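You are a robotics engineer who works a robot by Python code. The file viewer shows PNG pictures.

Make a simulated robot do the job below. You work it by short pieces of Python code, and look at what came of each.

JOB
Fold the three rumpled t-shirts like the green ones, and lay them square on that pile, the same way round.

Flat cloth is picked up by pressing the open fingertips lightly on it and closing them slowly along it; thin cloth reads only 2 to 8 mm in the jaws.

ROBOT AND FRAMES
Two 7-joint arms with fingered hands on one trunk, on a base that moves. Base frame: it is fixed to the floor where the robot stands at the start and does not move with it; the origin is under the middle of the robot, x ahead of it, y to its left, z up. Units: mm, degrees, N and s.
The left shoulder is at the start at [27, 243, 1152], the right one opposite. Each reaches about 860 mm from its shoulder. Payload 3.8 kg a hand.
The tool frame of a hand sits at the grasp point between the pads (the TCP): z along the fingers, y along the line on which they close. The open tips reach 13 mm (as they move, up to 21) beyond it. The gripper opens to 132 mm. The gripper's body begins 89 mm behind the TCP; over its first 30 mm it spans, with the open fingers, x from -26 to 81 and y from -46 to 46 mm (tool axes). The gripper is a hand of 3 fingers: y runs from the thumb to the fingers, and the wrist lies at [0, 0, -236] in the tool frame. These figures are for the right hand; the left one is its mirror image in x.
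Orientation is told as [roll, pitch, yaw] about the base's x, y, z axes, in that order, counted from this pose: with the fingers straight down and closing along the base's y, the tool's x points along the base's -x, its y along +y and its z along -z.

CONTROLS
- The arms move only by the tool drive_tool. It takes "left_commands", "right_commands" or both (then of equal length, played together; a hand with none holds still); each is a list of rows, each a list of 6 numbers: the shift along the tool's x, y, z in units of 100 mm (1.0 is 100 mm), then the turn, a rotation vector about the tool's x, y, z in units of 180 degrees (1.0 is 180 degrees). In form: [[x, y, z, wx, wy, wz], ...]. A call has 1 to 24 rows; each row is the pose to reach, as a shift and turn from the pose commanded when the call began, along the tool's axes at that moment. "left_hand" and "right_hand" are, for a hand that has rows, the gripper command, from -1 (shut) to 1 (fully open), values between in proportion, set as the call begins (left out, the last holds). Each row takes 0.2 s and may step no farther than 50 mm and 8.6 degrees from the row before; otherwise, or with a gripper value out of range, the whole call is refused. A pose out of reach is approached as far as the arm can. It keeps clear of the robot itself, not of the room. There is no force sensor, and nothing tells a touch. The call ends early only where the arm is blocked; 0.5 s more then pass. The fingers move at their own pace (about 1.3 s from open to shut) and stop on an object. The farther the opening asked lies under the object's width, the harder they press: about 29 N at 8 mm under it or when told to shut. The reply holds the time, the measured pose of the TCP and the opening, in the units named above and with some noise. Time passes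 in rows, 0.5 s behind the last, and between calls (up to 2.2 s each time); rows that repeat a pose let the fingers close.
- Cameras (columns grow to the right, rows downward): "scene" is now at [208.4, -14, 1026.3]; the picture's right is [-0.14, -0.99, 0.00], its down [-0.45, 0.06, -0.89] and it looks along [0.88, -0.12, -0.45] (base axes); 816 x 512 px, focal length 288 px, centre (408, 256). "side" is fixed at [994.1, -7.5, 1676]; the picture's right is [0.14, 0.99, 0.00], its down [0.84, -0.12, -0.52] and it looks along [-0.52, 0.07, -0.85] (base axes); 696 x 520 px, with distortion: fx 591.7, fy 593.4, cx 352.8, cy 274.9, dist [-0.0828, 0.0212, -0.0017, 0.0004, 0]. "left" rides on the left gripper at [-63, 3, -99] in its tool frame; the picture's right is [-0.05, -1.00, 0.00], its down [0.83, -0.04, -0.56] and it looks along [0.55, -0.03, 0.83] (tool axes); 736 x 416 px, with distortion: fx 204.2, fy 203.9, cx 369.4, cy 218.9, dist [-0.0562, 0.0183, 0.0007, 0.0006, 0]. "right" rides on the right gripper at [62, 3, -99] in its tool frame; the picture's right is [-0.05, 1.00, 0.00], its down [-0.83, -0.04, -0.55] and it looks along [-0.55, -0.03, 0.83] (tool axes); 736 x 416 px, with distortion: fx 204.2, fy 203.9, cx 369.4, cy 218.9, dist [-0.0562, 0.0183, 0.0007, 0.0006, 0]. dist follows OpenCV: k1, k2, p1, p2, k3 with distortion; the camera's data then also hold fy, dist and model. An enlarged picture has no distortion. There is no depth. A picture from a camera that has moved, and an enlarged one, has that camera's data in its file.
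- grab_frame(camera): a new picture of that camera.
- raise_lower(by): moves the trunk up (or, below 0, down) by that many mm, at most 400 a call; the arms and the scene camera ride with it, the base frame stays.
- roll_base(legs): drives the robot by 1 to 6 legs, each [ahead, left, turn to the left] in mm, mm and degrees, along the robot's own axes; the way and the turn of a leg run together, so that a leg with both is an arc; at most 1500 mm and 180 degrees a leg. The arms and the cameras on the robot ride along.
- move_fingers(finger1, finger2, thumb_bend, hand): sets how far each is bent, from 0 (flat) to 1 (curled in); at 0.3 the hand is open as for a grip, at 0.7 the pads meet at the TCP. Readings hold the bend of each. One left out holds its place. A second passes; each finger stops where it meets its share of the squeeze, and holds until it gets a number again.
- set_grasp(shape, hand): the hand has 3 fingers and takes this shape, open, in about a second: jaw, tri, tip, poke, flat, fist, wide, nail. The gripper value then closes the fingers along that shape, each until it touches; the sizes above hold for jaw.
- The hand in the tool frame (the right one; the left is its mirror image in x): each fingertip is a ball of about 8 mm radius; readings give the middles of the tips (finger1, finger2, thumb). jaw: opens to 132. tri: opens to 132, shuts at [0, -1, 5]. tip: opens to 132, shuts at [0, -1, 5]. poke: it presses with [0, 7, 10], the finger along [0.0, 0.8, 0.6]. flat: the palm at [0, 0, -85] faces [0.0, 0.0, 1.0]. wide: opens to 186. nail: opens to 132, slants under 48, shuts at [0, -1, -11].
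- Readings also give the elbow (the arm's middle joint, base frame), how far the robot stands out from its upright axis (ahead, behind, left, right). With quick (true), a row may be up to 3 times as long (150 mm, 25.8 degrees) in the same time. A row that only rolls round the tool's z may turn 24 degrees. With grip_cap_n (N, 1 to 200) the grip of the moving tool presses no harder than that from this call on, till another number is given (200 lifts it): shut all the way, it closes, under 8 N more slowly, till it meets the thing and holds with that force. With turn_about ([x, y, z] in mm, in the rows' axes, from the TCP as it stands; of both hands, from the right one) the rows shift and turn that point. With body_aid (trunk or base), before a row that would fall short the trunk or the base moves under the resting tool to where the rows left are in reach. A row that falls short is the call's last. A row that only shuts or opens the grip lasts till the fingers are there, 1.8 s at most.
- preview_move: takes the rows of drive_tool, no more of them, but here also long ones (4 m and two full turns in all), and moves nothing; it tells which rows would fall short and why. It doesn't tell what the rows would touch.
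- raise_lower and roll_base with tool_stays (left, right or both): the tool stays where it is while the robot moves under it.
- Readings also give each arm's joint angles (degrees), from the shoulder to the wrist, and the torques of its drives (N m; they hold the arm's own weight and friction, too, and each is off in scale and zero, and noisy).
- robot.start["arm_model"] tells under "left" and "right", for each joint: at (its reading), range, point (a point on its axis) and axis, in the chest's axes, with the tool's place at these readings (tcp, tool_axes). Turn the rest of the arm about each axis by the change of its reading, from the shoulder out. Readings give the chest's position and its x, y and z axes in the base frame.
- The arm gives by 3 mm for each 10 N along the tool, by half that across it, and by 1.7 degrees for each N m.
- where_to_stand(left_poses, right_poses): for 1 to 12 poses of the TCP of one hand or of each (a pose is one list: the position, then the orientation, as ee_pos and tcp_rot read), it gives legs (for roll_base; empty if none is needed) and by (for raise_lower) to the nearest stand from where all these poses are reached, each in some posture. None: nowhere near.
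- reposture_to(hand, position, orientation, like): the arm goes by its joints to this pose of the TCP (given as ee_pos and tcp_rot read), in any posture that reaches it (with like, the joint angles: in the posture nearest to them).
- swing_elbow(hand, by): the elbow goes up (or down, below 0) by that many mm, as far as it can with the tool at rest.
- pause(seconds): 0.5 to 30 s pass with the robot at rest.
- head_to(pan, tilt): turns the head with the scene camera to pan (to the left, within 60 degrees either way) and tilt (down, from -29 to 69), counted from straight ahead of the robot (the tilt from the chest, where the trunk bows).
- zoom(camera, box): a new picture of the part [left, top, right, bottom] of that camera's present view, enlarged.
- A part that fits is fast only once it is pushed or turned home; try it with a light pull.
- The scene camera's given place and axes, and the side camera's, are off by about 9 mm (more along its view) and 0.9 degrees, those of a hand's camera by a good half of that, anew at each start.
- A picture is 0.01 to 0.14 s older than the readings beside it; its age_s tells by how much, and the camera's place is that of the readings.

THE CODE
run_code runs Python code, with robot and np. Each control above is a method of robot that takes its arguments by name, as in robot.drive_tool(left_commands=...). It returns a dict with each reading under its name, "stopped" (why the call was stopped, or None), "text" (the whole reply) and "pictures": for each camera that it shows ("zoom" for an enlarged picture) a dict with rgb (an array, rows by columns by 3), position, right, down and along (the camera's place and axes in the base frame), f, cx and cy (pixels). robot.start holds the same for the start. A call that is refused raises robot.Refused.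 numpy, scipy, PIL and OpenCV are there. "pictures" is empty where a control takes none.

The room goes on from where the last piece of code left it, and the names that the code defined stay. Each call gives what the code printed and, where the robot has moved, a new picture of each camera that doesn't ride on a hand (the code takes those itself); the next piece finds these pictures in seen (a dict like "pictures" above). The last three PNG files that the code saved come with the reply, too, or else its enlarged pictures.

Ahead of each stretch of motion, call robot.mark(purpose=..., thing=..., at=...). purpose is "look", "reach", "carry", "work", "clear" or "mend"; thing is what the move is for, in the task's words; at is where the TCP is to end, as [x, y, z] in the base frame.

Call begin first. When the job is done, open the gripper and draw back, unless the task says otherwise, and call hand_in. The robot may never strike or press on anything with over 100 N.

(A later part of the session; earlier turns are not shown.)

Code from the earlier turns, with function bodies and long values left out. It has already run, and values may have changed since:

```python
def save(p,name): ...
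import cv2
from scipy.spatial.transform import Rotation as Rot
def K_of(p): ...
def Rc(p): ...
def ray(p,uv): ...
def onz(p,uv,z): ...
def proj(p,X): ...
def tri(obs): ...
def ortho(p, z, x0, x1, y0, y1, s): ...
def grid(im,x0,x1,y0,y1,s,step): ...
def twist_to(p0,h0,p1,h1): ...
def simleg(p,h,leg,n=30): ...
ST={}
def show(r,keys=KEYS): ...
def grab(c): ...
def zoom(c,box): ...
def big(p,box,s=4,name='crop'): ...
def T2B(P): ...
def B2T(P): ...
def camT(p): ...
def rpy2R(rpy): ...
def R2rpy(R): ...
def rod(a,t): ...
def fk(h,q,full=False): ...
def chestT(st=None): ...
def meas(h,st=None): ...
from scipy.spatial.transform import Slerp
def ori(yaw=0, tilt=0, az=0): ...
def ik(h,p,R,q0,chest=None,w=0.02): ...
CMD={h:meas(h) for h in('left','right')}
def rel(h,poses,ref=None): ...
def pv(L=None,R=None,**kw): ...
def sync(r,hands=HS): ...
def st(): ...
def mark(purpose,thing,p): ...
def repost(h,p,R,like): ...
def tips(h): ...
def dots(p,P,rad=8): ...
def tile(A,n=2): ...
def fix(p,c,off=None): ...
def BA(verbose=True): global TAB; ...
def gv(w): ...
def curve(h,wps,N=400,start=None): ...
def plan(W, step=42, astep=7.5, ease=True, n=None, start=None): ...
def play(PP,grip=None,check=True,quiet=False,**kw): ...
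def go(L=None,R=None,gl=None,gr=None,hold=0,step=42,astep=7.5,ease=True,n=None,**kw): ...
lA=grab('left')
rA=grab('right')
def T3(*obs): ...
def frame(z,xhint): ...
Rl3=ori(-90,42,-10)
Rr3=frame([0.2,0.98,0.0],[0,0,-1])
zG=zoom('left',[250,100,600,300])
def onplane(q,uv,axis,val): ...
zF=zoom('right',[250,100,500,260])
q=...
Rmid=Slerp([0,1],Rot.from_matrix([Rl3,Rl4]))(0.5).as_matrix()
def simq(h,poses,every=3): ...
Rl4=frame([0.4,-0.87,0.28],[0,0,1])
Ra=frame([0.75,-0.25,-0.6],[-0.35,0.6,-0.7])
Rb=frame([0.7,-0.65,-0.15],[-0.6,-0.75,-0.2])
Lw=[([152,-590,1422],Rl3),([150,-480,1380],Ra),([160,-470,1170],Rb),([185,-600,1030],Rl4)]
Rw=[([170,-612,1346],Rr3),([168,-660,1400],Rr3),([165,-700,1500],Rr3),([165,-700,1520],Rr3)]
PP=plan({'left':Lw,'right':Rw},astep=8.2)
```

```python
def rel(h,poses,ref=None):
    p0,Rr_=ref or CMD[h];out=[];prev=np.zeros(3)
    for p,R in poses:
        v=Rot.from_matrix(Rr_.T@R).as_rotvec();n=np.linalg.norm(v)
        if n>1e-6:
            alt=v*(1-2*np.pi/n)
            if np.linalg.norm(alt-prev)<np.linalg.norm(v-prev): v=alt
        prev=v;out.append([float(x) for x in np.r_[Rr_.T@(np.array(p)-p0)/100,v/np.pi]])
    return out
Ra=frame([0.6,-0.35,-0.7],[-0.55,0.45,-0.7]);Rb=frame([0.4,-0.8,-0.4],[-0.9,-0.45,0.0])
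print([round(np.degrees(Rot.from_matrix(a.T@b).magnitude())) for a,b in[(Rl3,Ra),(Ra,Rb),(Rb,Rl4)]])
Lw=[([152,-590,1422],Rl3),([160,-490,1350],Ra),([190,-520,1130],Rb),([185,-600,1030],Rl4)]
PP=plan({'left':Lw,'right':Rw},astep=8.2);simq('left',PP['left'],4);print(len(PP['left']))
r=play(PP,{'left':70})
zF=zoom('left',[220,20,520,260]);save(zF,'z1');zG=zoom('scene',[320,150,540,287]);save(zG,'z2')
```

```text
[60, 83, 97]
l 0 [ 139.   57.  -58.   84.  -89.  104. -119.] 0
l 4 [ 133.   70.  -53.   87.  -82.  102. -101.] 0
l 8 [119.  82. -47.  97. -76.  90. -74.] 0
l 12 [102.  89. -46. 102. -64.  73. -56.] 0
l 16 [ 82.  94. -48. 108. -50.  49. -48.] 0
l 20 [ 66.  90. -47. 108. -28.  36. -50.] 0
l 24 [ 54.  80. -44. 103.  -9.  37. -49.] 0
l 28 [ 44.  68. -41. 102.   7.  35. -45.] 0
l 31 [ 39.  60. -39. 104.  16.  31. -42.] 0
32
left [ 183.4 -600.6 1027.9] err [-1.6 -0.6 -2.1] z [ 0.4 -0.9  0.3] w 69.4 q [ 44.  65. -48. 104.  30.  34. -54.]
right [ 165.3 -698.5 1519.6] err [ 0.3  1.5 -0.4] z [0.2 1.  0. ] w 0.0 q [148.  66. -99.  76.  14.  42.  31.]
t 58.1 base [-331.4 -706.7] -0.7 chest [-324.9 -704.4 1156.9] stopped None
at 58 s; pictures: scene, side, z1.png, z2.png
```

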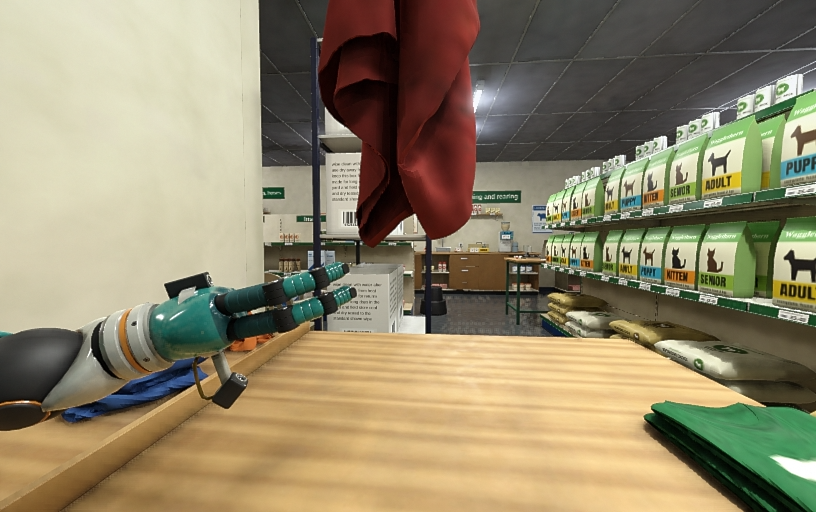

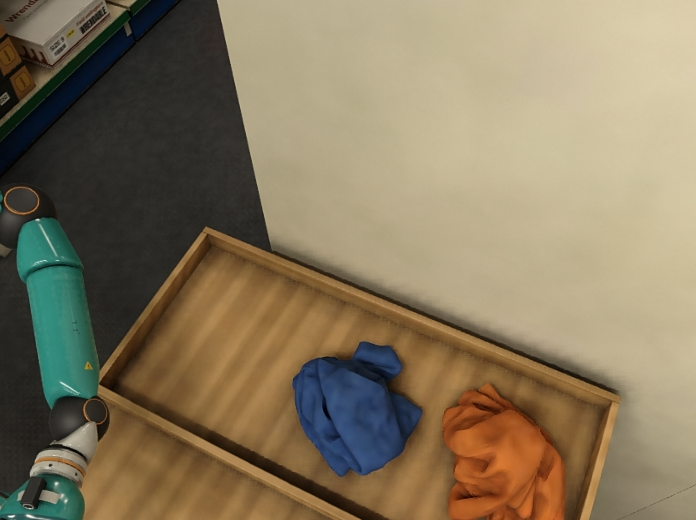

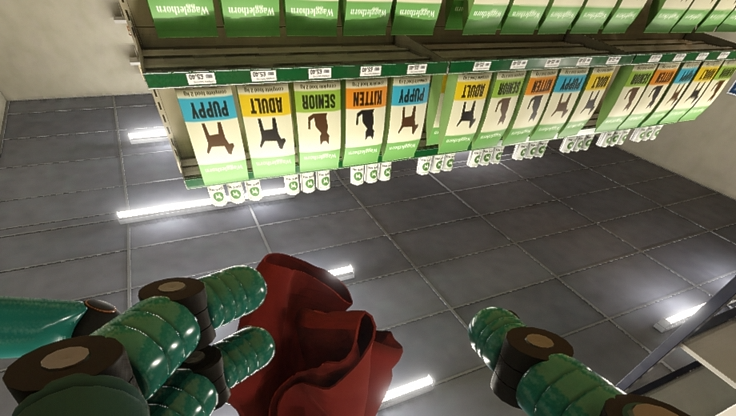

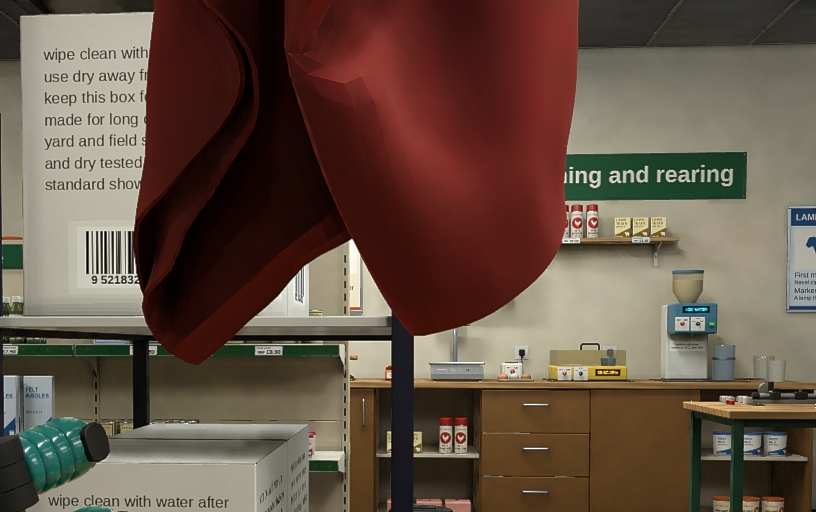

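```python
zF=zoom('left',[290,150,430,260]);save(zF,'z1')
def epi(p1,c1,uv,p2,c2,ds=np.arange(100,900,25)):
    q1=fix(p1,c1);q2=fix(p2,c2);P=q1['position']+ray(q1,uv)*ds[:,None];im=p2['rgb'].copy()
    for X,u in zip(P,proj(q2,P)):
        if np.abs(u).max()<3000: cv2.circle(im,(int(u[0]),int(u[1])),2,(0,255,255),-1);cv2.putText(im,str(int(X[0])),(int(u[0]),int(u[1])-4),0,0.35,(255,255,0),1)
    return im
save({'rgb':epi(zG,'scene',(413,335),zF,'left')},'z1');print(ST['right_fingertips'])
```

```text
[[11.9, 7.5, 5.7], [-11.7, 5.5, 6.3], [0.3, -8.1, 5.2]]
at 58 s; pictures: z1.png
```

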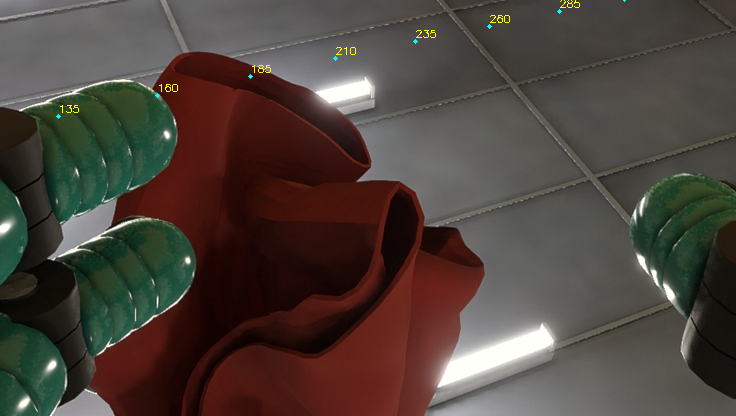

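```python
print('S2',T3((zG,'scene',(413,335)),(zF,'left',(240,88))))
print('S2 curl',T3((zG,'scene',(520,295)),(zF,'left',(178,55))))
print('H2',T3((zG,'scene',(195,363)),(zF,'left',(398,183))),T3((zG,'scene',(145,310)),(zF,'left',(420,225))))
print('side seam',T3((zG,'scene',(300,265)),(zF,'left',(280,185))))
print('shoulder',onplane(fix(zG,'scene'),(290,55),0,130))
save({'rgb':epi(zF,'left',(370,165),zG,'scene',np.arange(150,400,10))},'z1')
```

```text
S2 (array([ 181.9, -701.7, 1072.1]), [4.4, 4.6])
S2 curl (array([ 171.1, -731.1, 1080.6]), [4.0, 3.7])
H2 (array([ 201.4, -638.7, 1062. ]), [5.2, 7.1]) (array([ 202.9, -627.8, 1074. ]), [25.1, 32.8])
side seam (array([ 183.3, -672.9, 1088.7]), [9.9, 10.3])
shoulder [ 130.  -674.1 1134.1]
at 58 s; pictures: z1.png
```

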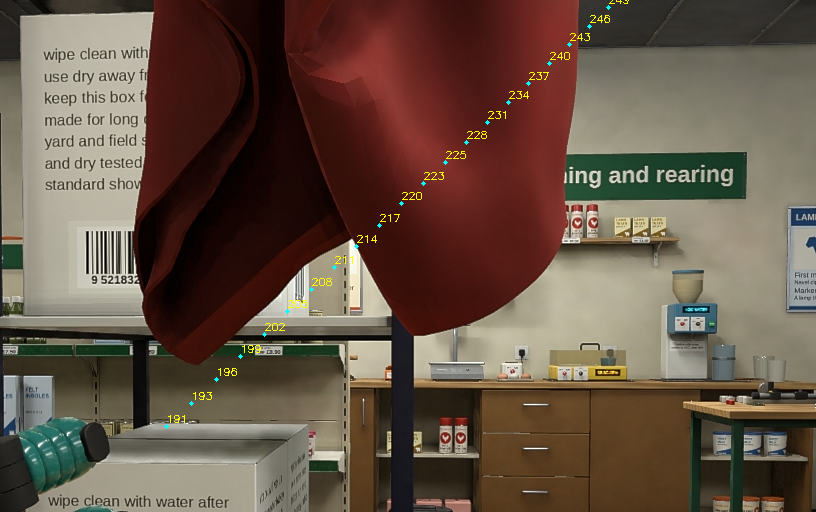

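```python
Rl5=frame([0.48,-0.6,0.64],[0,0,1]);G=np.array([173,-712,1089.])-5*Rl5[:,2]
mark('reach','red t-shirt other sleeve',G)
r=go(L=[(G-55*Rl5[:,2],Rl5),(G,Rl5)],gl=44,step=25,astep=6)
zF=zoom('left',[270,120,470,260]);save(zF,'z1');zG=zoom('scene',[350,180,510,280]);save(zG,'z2')
```

```text
left [ 170.9 -709.3 1084.6] err [ 0.3 -0.3 -1.2] z [ 0.5 -0.6  0.6] w 44.6 q [ 35.  28. -34. 106.  33.  26. -87.]
right [ 165.5 -698.7 1519.4] err [ 0.5  1.3 -0.6] z [0.2 1.  0. ] w 0.0 q [148.  66. -99.  76.  14.  42.  31.]
t 60.5 base [-331.5 -706.7] -0.7 chest [-324.5 -704.5 1156.4] stopped None
at 61 s; pictures: scene, side, z1.png, z2.png
```

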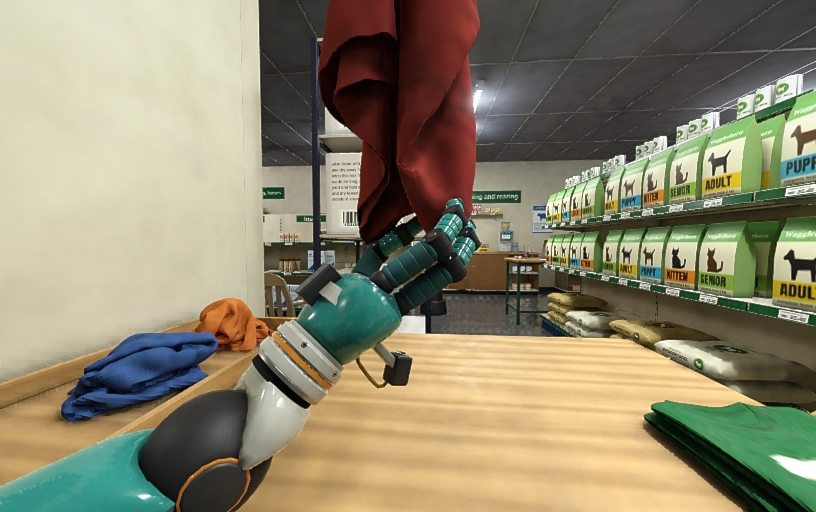

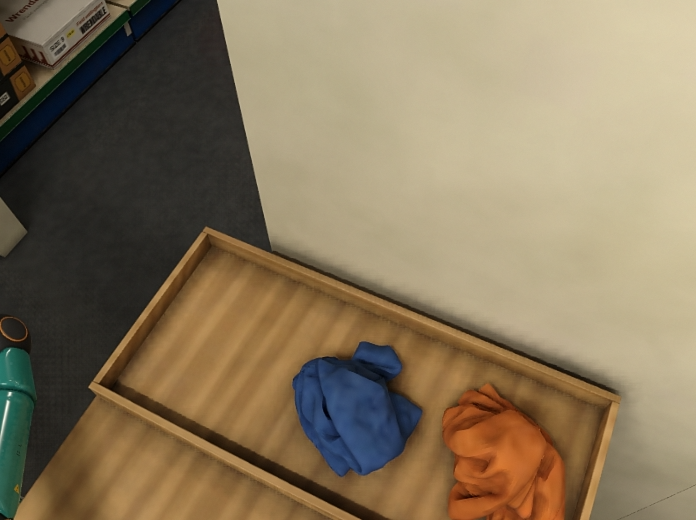

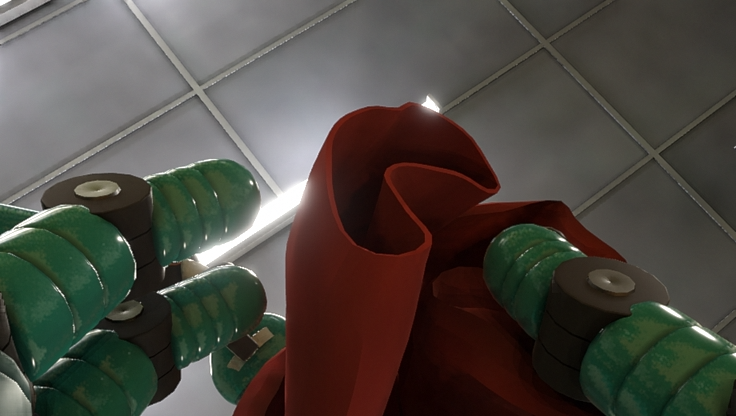

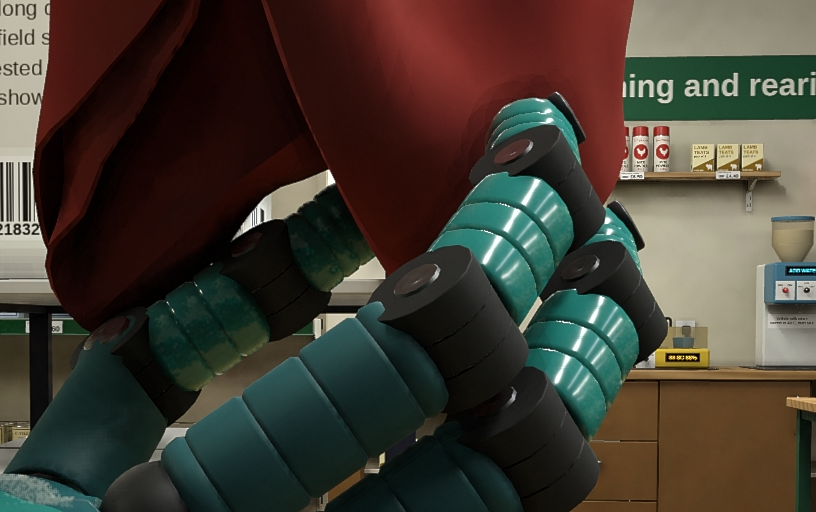

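```python
G2=CMD['left'][0]+[1,1,5]
r=go(L=[(G2,None)],gl=0,hold=4,check=False)
Yc=-670
RlS=frame([0.6,-0.38,-0.7],[0,-1,0]);RrS=frame([0.6,0.38,-0.7],[0,-1,0])
def mid(a,b,t=0.5): return Slerp([0,1],Rot.from_matrix([a,b]))(t).as_matrix()
print(np.degrees(Rot.from_matrix(Rl5.T@RlS).magnitude()),np.degrees(Rot.from_matrix(Rr3.T@RrS).magnitude()))
Lw=[([210,-560,1170],mid(Rl5,RlS,.5)),([280,Yc+208,1290],RlS)];Rw=[([215,-810,1450],mid(Rr3,RrS,.45)),([280,Yc-208,1290],RrS)]
PP=plan({'left':Lw,'right':Rw},astep=7);simq('left',PP['left']);simq('right',PP['right'])
print([round(np.linalg.norm(a[0]-b[0])) for a,b in zip(PP['left'],PP['right'])])
pv(PP['left'],PP['right'])
save(zoom('left',[270,120,470,260]),'z1')
```

```text
left [ 171.1 -708.  1090. ] err [-0.5 -0.  -0.8] z [ 0.5 -0.6  0.6] w 13.0 q [ 35.  28. -34. 106.  33.  25. -87.]
right [ 165.5 -698.5 1519.5] err [ 0.5  1.5 -0.5] z [0.2 1.  0. ] w 0.0 q [148.  66. -99.  76.  14.  42.  31.]
t 62.0 base [-331.4 -706.7] -0.7 chest [-324.5 -704.4 1156.4] stopped None
103.87219435873904 74.72402108431272
l 0 [ 36.  31. -33. 109.  34.  21. -87.] 0
l 3 [ 40.  56. -28. 119.  38.   7. -79.] 0
l 6 [ 64.  87. -49. 120.  41.   8. -65.] 0
l 9 [ 132.   96. -114.  112.  -10.   17.   -9.] 0
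l 12 [ 153.   88. -126.   97.  -39.   37.   16.] 0
l 15 [ 157.   76. -126.   80.  -45.   54.   15.] 0
r 0 [ 149.   66. -100.   74.   12.   45.   32.] 0
r 3 [ 152.   66. -105.   66.    2.   57.   32.] 0
r 6 [ 153.   66. -108.   62.   -8.   64.   28.] 0
r 9 [ 154.   66. -112.   63.  -19.   66.   23.] 0
r 12 [ 155.   68. -117.   72.  -32.   59.   20.] 0
r 15 [ 155.   68. -122.   82.  -46.   50.   23.] 0
[423, 412, 402, 394, 387, 381, 377, 375, 374, 374, 376, 380, 386, 396, 408, 416]
every row is in reach
at 63 s; pictures: scene, side, z1.png
```

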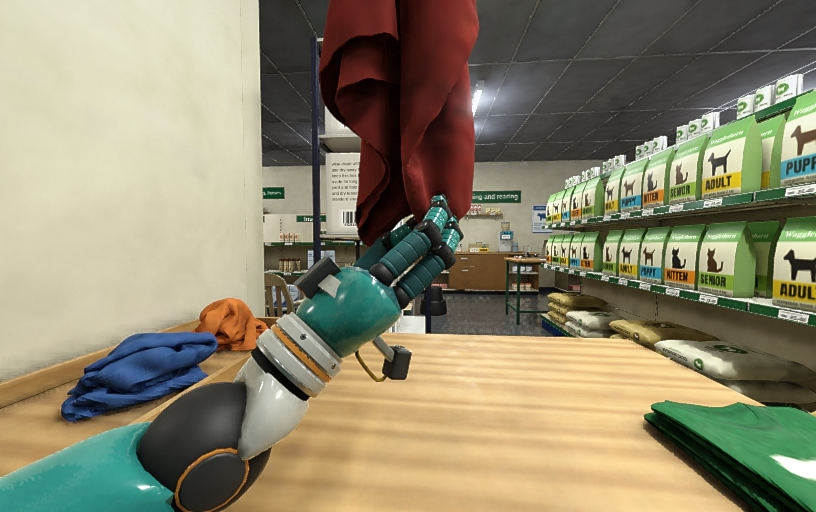

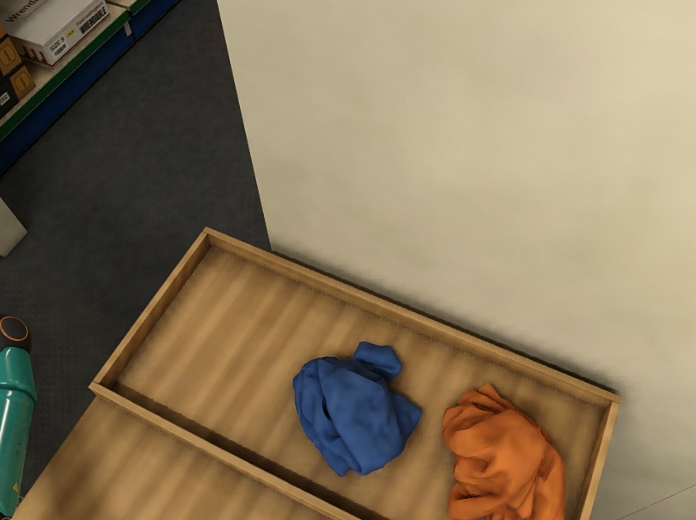

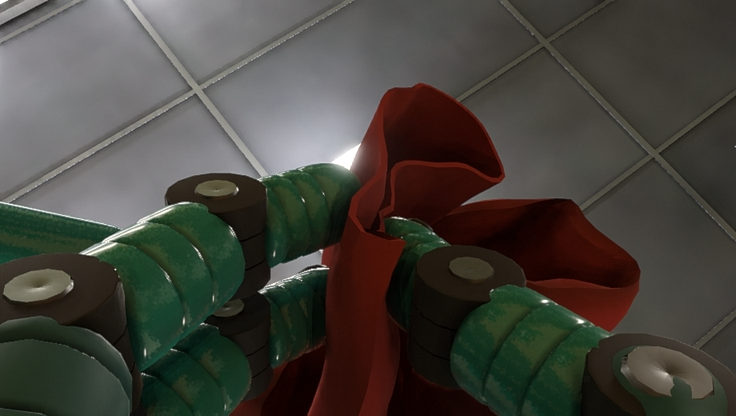

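```python
Rlm=frame([0.42,-0.9,-0.1],[0,-0.1,1])
Lw=[([220,-570,1170],Rlm),([280,Yc+208,1290],RlS)]
mark('work','red t-shirt',[280,Yc+208,1290])
r=go(L=Lw,R=Rw)
```

```text
left [ 280.3 -462.3 1288.2] err [ 0.3 -0.3 -1.8] z [ 0.6 -0.4 -0.7] w 0.2 q [ 142.   80. -103.   81.  -58.   61.   22.]
right [ 280.7 -877.3 1289. ] err [ 0.7  0.7 -1. ] z [ 0.6  0.4 -0.7] w 0.0 q [ 152.   68. -118.   82.  -49.   51.   25.]
t 67.1 base [-331.4 -706.7] -0.7 chest [-325.4 -704.5 1158.9] stopped None
at 67 s; pictures: scene, side
```

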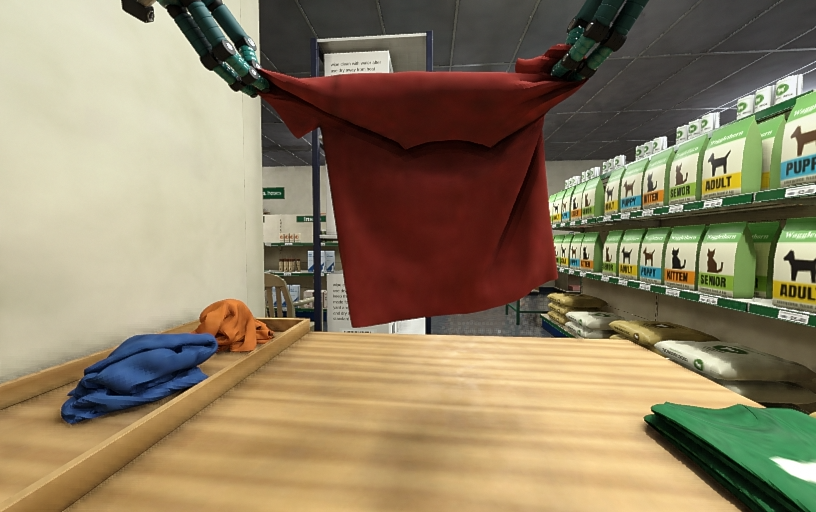

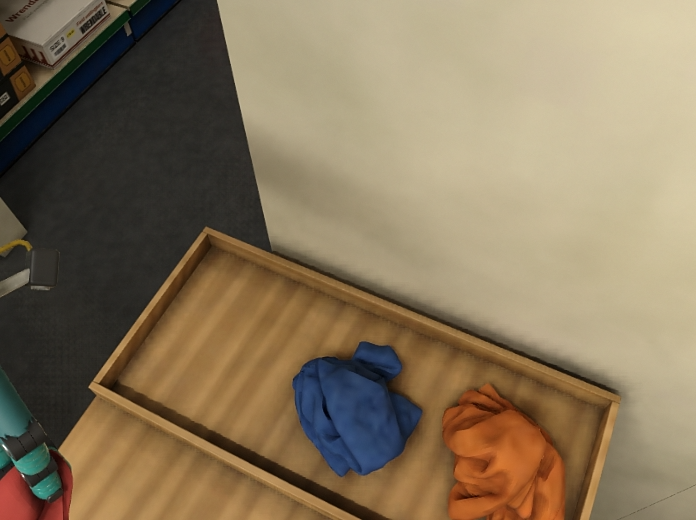

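```python
zG=zoom('scene',[240,30,620,340]);save(zG,'z1')
q=fix(seen['scene'],'scene');print(q['position'])
for n_,uv in dict(HL=(353,327),HR=(556,278),NL=(405,149),NR=(490,147),armL=(321,127),slvL=(298,138),shL=(330,114),top=(420,72)).items(): print(n_,onplane(q,uv,0,280))
def base():
    return np.r_[B2T([*ST['robot x, y, heading'][:2],0])[:2],ST['robot x, y, heading'][2]-56.4]
def roll_to(X,Y,H=0,**kw):
    b=base();l=twist_to(b[:2],b[2],(X,Y),H)
    r=robot.roll_base(legs=[[float(x) for x in l]],**kw);sync(r);print([l for l in r['text'].split('\n') if 'short' in l]);st();return r
mark('carry','red t-shirt',[360,-430,1290])
r=roll_to(-250,-675,0)
```

```text
[-114.6 -700.7 1069.9]
HL [ 280.  -593.2  951.3]
HR [ 280.  -868.2 1023. ]
NL [ 280.  -667.2 1196.7]
NR [ 280.  -780.1 1196.5]
armL [ 280.  -551.1 1229.4]
slvL [ 280.  -518.1 1215.5]
shL [ 280.  -564.  1246.5]
top [ 280.  -687.4 1297.1]
[]
left [ 356.6 -425.9 1289.5] err [0. 0. 0.] z [ 0.6 -0.4 -0.7] w 0.2 q [ 142.   80. -103.   81.  -58.   61.   22.]
right [ 361.9 -839.  1289.7] err [0. 0. 0.] z [ 0.6  0.4 -0.7] w 0.0 q [ 152.   69. -118.   82.  -49.   51.   25.]
t 72.2 base [-249.6 -674. ] -0.1 chest [-246.  -675.5 1158.7] stopped None
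at 72 s; pictures: scene, side, z1.png
```

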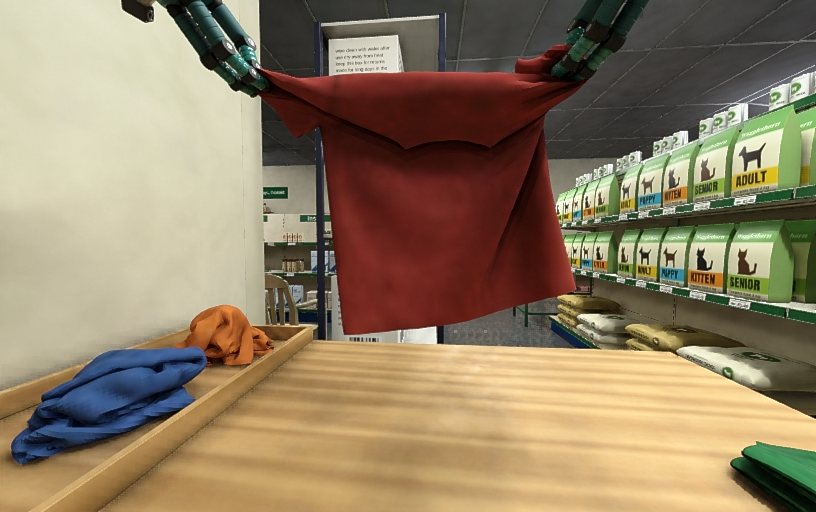

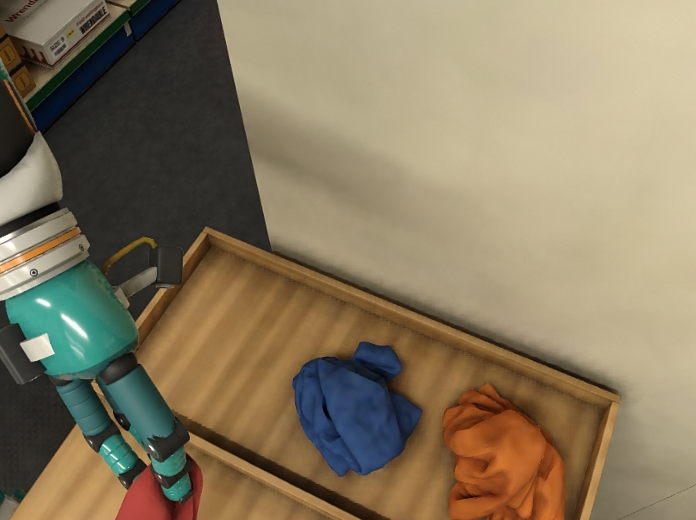

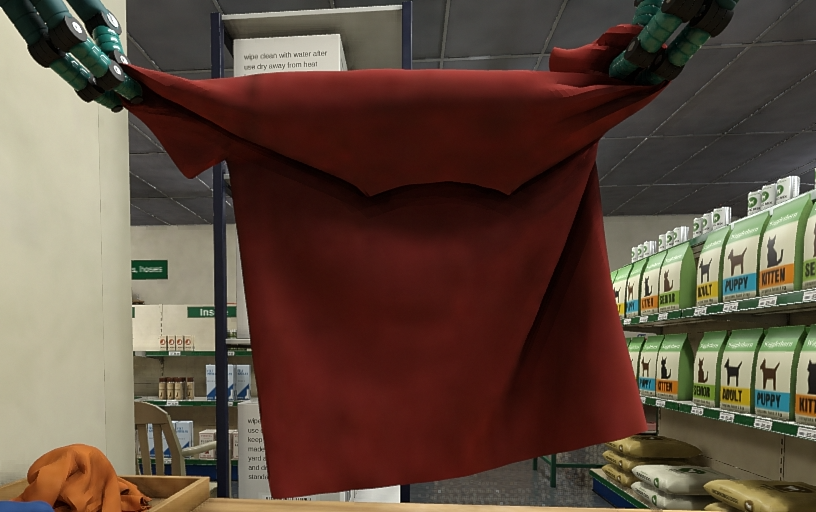

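```python
r=robot.head_to(pan=0,tilt=50);sync(r,())
YL,YR=-422,-836
RlD=frame([0.5,-0.27,-0.82],[0,-1,0]);RrD=frame([0.5,0.27,-0.82],[0,-1,0])
path=[(405,1200,0),(385,1125,.1),(270,1010,.5),(140,935,.9),(50,906,1)]
Lw=[([x,YL,z],mid(RlS,RlD,t)) for x,z,t in path];Rw=[([x+12*(1-t),YR,z],mid(RrS,RrD,t)) for x,z,t in path]
mark('work','red t-shirt',[100,YL,832])
r=go(L=Lw,R=Rw,step=30)
lA=grab('left');rA=grab('right');save({'rgb':np.vstack([lA['rgb'],rA['rgb']])},'z2')
```

```text
Traceback (most recent call last):
  File "code43", line 8, in <module>
    r=go(L=Lw,R=Rw,step=30)
  File "code18", line 53, in go
    return play(PP,g,**kw)
  File "code18", line 30, in play
    if 'fall short' in t: raise RuntimeError(t)
                          ^^^^^^^^^^^^^^^^^^^^^
RuntimeError: left hand would fall short: row 19, 20, 21, 22 (row 19: joint 3, 4 at its end (1 is at the shoulder); short by 29.0 mm and 0.0 degrees; the last pose is in reach with the trunk moved by -300.0 mm; with body_aid the robot looks for a place from which the rows are in reach)
right hand would fall short: row 18, 19, 20, 21, 22 (row 18: joint 3, 4 at its end (1 is at the shoulder); short by 16.0 mm and 0.0 degrees; the last pose is in reach with the trunk moved by -300.0 mm; with body_aid the robot looks for a place from which the rows are in reach)
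left fingertips at the last pose, as now bent (base frame): [[722.0, -364.0, 898.0], [738.0, -382.0, 902.0], [734.0, -366.0, 905.0]]
right fingertips at the last pose, as now bent (base frame): [[1083.0, -607.0, 895.0], [1062.0, -596.0, 901.0], [1079.0, -592.0, 906.0]]
at 77 s; pictures: scene, side
```

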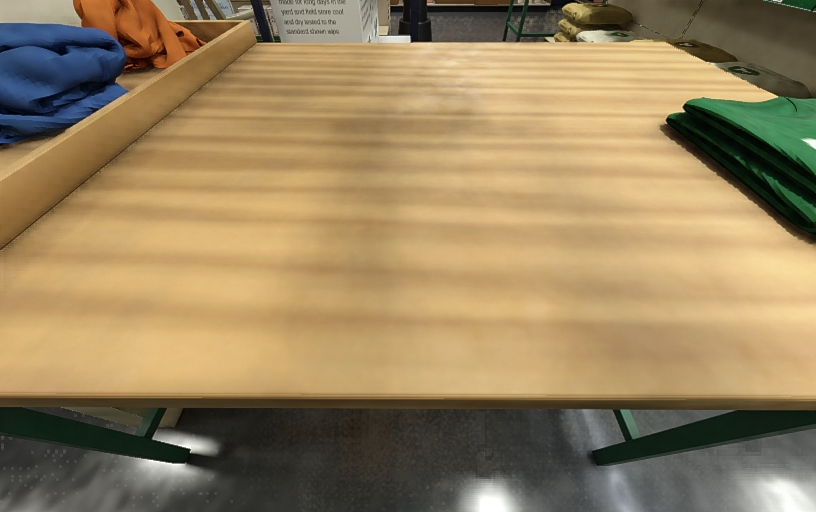

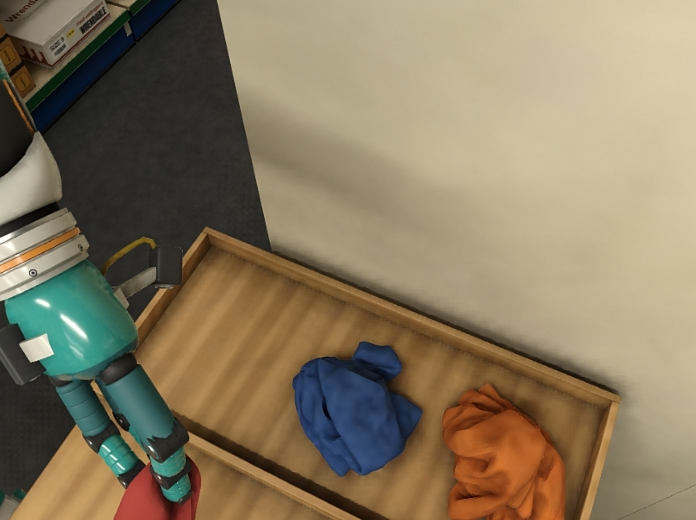

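```python
RlD=frame([0.14,-0.25,-0.96],[0,-1,0]);RrD=frame([0.14,0.25,-0.96],[0,-1,0])
path=[(405,1200,0),(385,1125,.05),(270,1010,.4),(140,935,.8),(55,906,1)]
Lw=[([x,YL,z],mid(RlS,RlD,t)) for x,z,t in path];Rw=[([x+12*(1-t),YR,z],mid(RrS,RrD,t)) for x,z,t in path]
r=go(L=Lw,R=Rw,step=30)
lA=grab('left');rA=grab('right');save({'rgb':np.vstack([lA['rgb'],rA['rgb']])},'z2')
```

```text
Traceback (most recent call last):
  File "code44", line 5, in <module>
    r=go(L=Lw,R=Rw,step=30)
  File "code18", line 53, in go
    return play(PP,g,**kw)
  File "code18", line 30, in play
    if 'fall short' in t: raise RuntimeError(t)
                          ^^^^^^^^^^^^^^^^^^^^^
RuntimeError: right hand would fall short: row 21, 22 (row 21: joint 3, 4 at its end (1 is at the shoulder); short by 6.0 mm and 0.0 degrees; another posture of the arm reaches the last pose; with body_aid the robot looks for a place from which the rows are in reach)
left fingertips at the last pose, as now bent (base frame): [[723.0, -363.0, 899.0], [740.0, -379.0, 903.0], [736.0, -363.0, 903.0]]
right fingertips at the last pose, as now bent (base frame): [[1084.0, -606.0, 896.0], [1064.0, -593.0, 903.0], [1081.0, -589.0, 902.0]]
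at 77 s; pictures: scene, side
```

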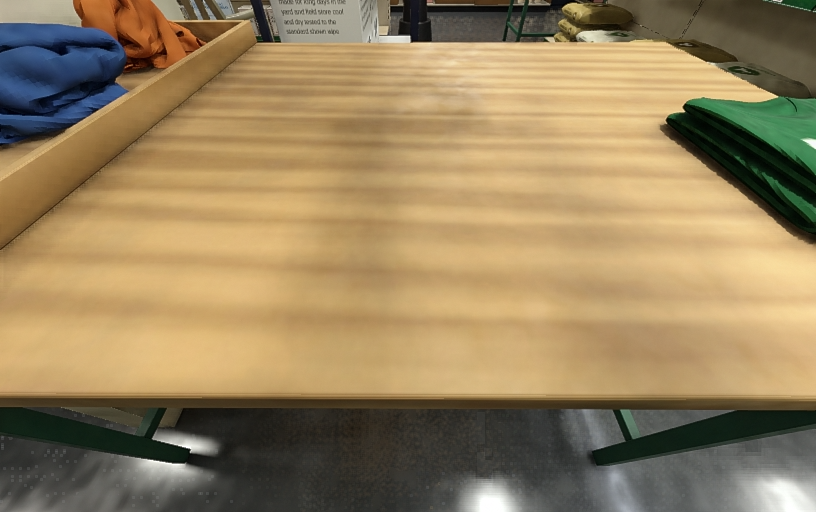

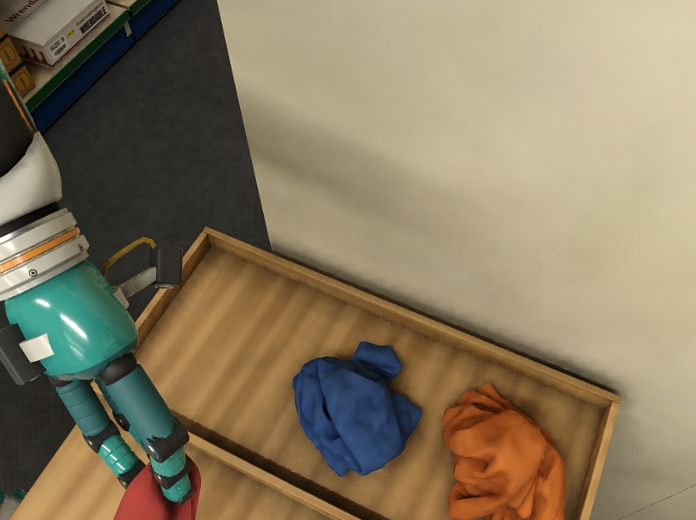

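```python
RlD=frame([0.0,-0.25,-0.97],[0,-1,0]);RrD=frame([0.0,0.25,-0.97],[0,-1,0])
path=[(405,1200,0),(385,1125,.05),(270,1010,.35),(140,935,.75),(58,906,1)]
Lw=[([x,YL,z],mid(RlS,RlD,t)) for x,z,t in path];Rw=[([x+12*(1-t),YR,z],mid(RrS,RrD,t)) for x,z,t in path]
r=go(L=Lw,R=Rw,step=30)
lA=grab('left');rA=grab('right');save({'rgb':np.vstack([lA['rgb'],rA['rgb']])},'z2')
```

```text
left [  58.3 -419.7  905. ] err [ 0.3  2.3 -1. ] z [ 0.  -0.2 -1. ] w 0.2 q [ 118.   98. -121.  139.  -83.   50.   55.]
right [  57.4 -836.5  905.7] err [-0.6 -0.5 -0.3] z [-0.   0.2 -1. ] w 0.0 q [ 126.   75. -126.  140.  -89.   39.   80.]
t 81.4 base [-249.3 -673.9] -0.1 chest [-245.1 -674.7 1161. ] stopped None
at 82 s; pictures: scene, side, z2.png
```

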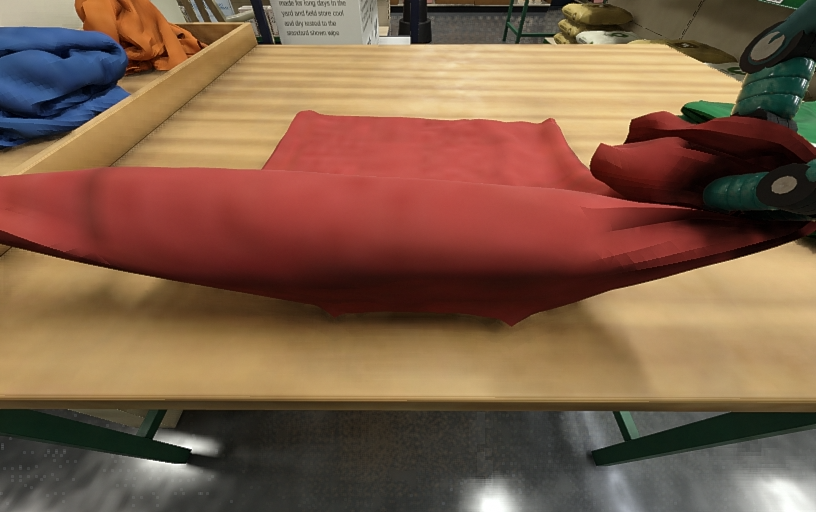

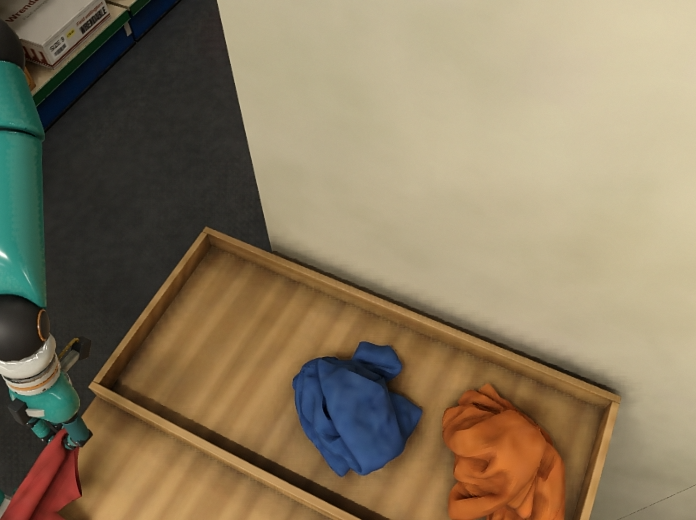

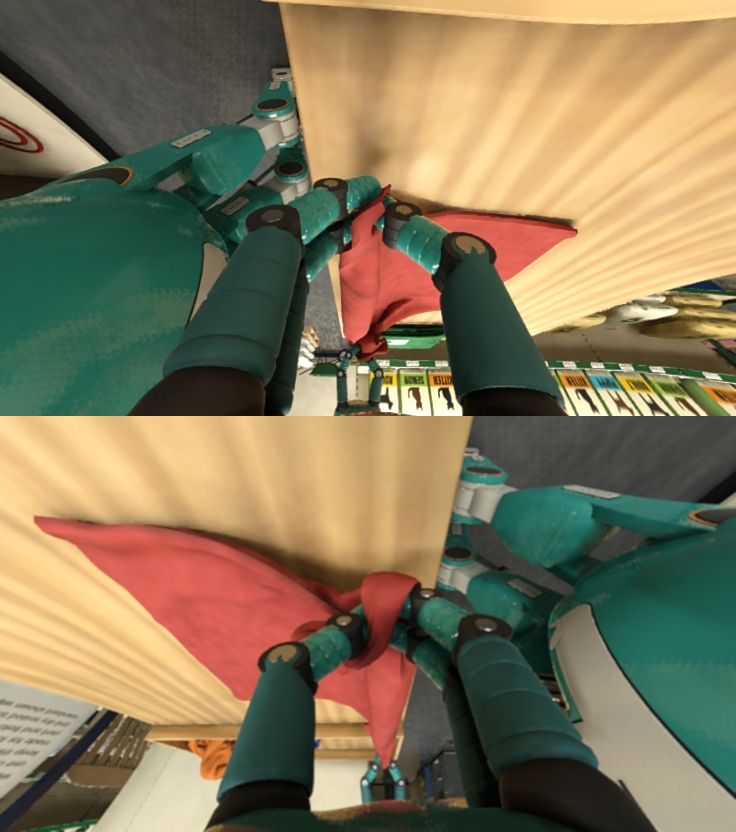

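```python
RlE=frame([0.15,-0.25,-0.95],[0,-1,0]);RrE=frame([0.15,0.25,-0.95],[0,-1,0])
path=[(64,890,.2),(92,858,.6),(120,830,1)]
Lw=[([x,YL,z],mid(RlD,RlE,t)) for x,z,t in path];Rw=[([x,YR,z],mid(RrD,RrE,t)) for x,z,t in path]
r=go(L=Lw,R=Rw,step=16)
lA=grab('left');rA=grab('right');save({'rgb':np.vstack([lA['rgb'],rA['rgb']])},'z2')
```

```text
left [ 118.4 -421.4  829.3] err [-1.6  0.6 -0.7] z [ 0.1 -0.2 -1. ] w 0.2 q [ 106.   87. -121.  130. -104.   35.   66.]
right [ 120.4 -836.2  830.5] err [ 0.4 -0.2  0.5] z [ 0.1  0.2 -1. ] w 0.0 q [ 111.   69. -122.  132. -116.   36.   93.]
t 84.3 base [-249.4 -673.9] -0.1 chest [-244.  -673.1 1158.8] stopped None
at 84 s; pictures: scene, side, z2.png
```

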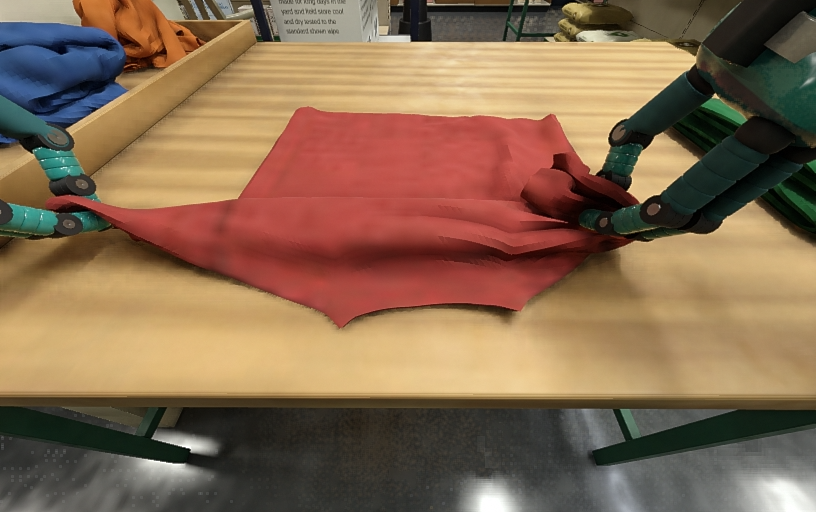

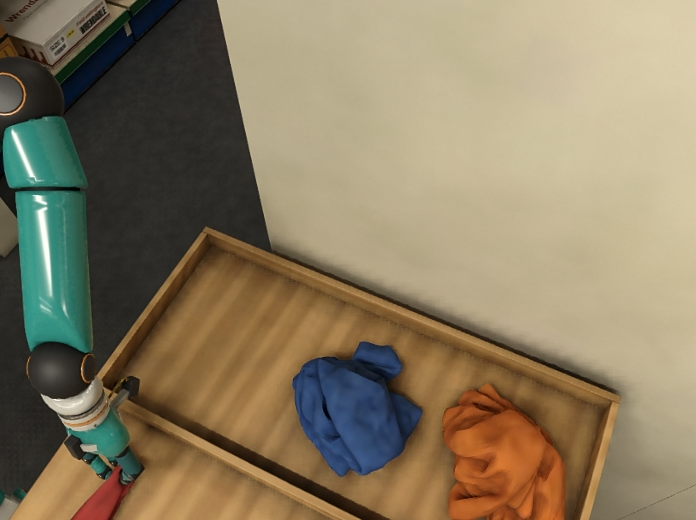

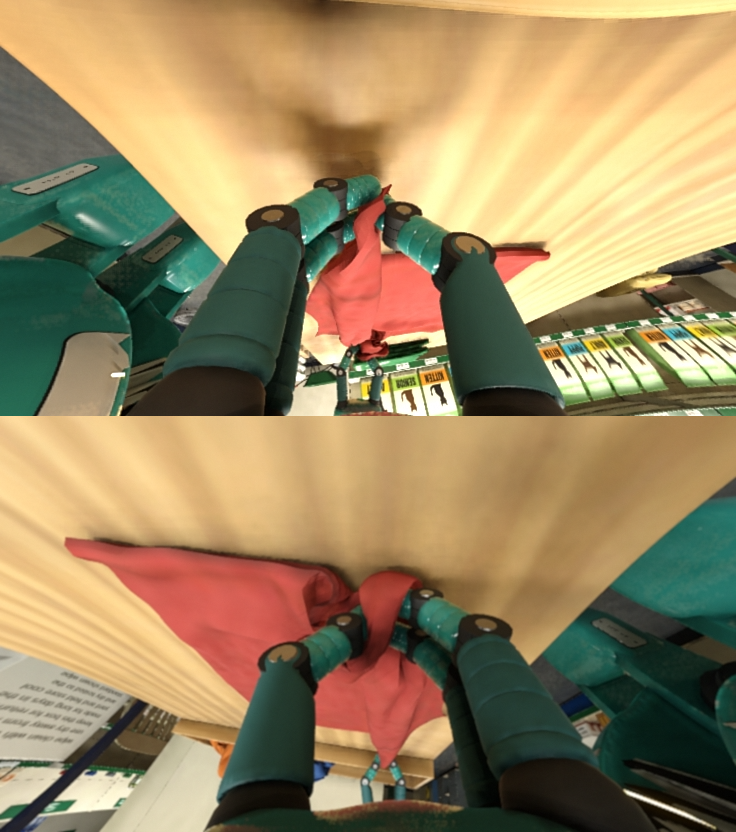

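```python
q=fix(seen['scene'],'scene');HLp,HRp=onz(q,[(303,108),(553,115)],805);print(HLp,HRp)
mark('clear','red t-shirt',[130,YL,900])
r=go(L=[([120,YL,832],RlE)],R=[([120,YR,832],RrE)],gl=70,gr=80,hold=2,check=False,quiet=True)
RlP=ori(0,22,0);RrP=ori(180,22,0)
Lw=[([122,YL+8,890],RlE),([HLp[0]-10,HLp[1]+10,960],RlP)];Rw=[([122,YR-12,890],RrE),([HRp[0]-10,HRp[1]-10,960],RrP)]
mark('reach','red t-shirt hem corners',HLp)
r=go(L=Lw,R=Rw)
lA=grab('left');rA=grab('right');save({'rgb':np.vstack([lA['rgb'],rA['rgb']])},'z2')
```

```text
[ 377.  -525.3  805. ] [ 351.4 -878.6  805. ]
left [ 368.8 -513.9  960.3] err [1.8 1.5 0.3] z [ 0.4 -0.  -0.9] w 70.0 q [ 119.   54. -109.   88.  -87.   55.  -30.]
right [ 342.2 -889.3  960.1] err [ 0.8 -0.7  0.1] z [ 0.4 -0.  -0.9] w 79.5 q [ 125.   61. -118.   97.  -86.   49.  -31.]
t 89.3 base [-249.4 -673.9] -0.1 chest [-244.  -673.2 1158.8] stopped None
at 89 s; pictures: scene, side, z2.png
```

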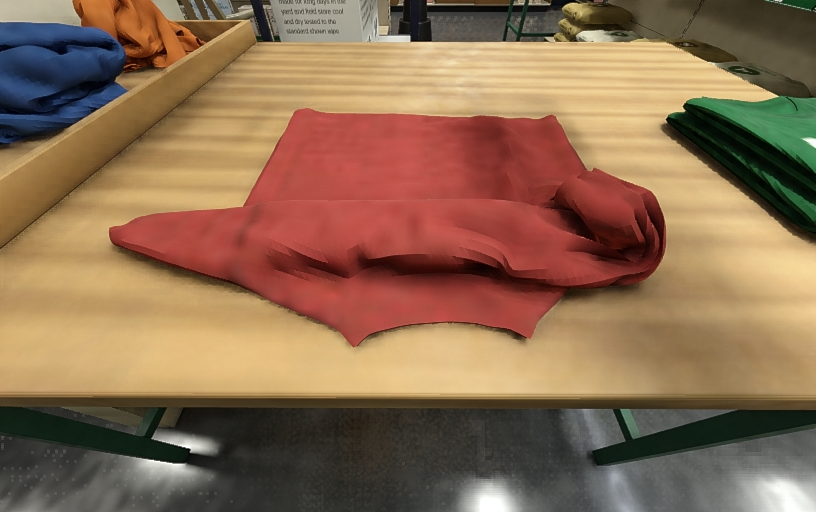

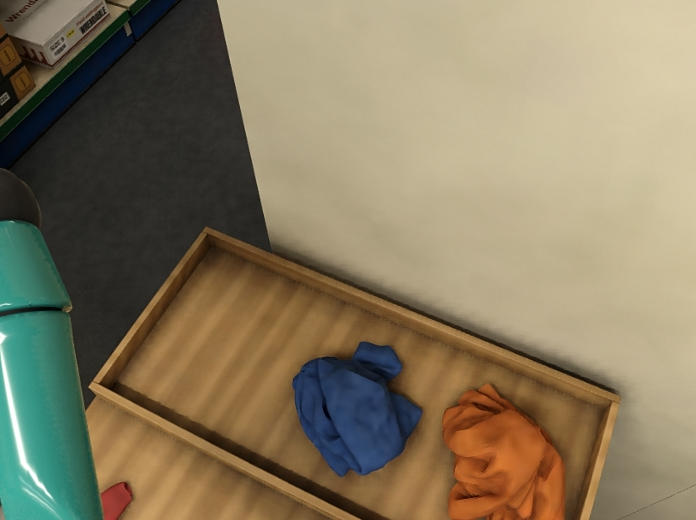

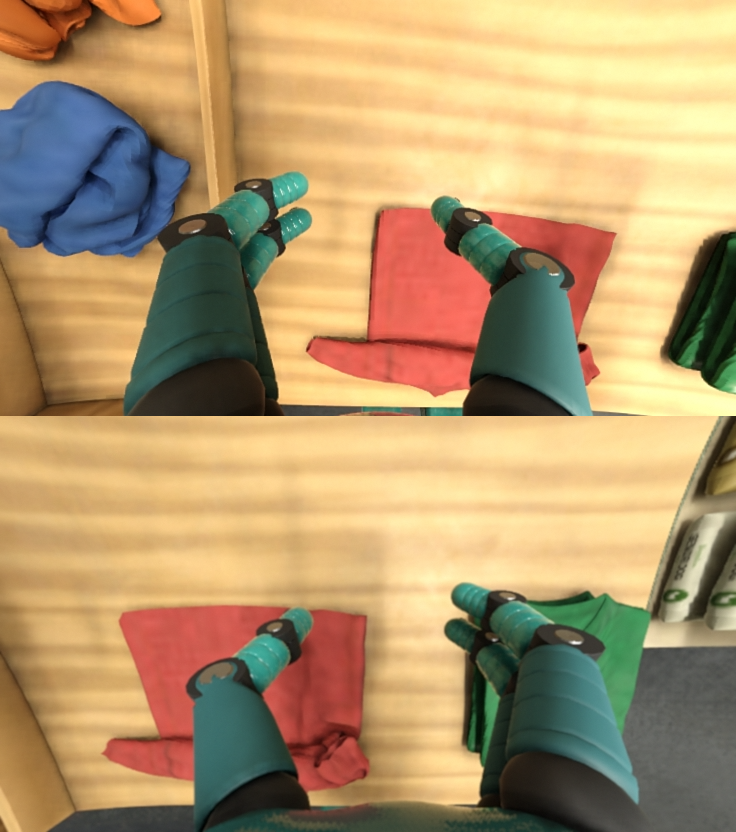

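```python
a1=zoom('left',[330,180,453,250]);a2=zoom('left',[550,200,673,270]);a3=zoom('right',[70,170,193,240]);a4=zoom('right',[310,170,433,240])
a5=zoom('scene',[270,85,406,170]);a6=zoom('scene',[480,85,616,170])
save({'rgb':tile([a['rgb'] for a in(a1,a2,a3,a4)])},'a');save({'rgb':tile([a['rgb'] for a in(a5,a6)])},'b')
```

```text
at 89 s; pictures: a.png, b.png
```

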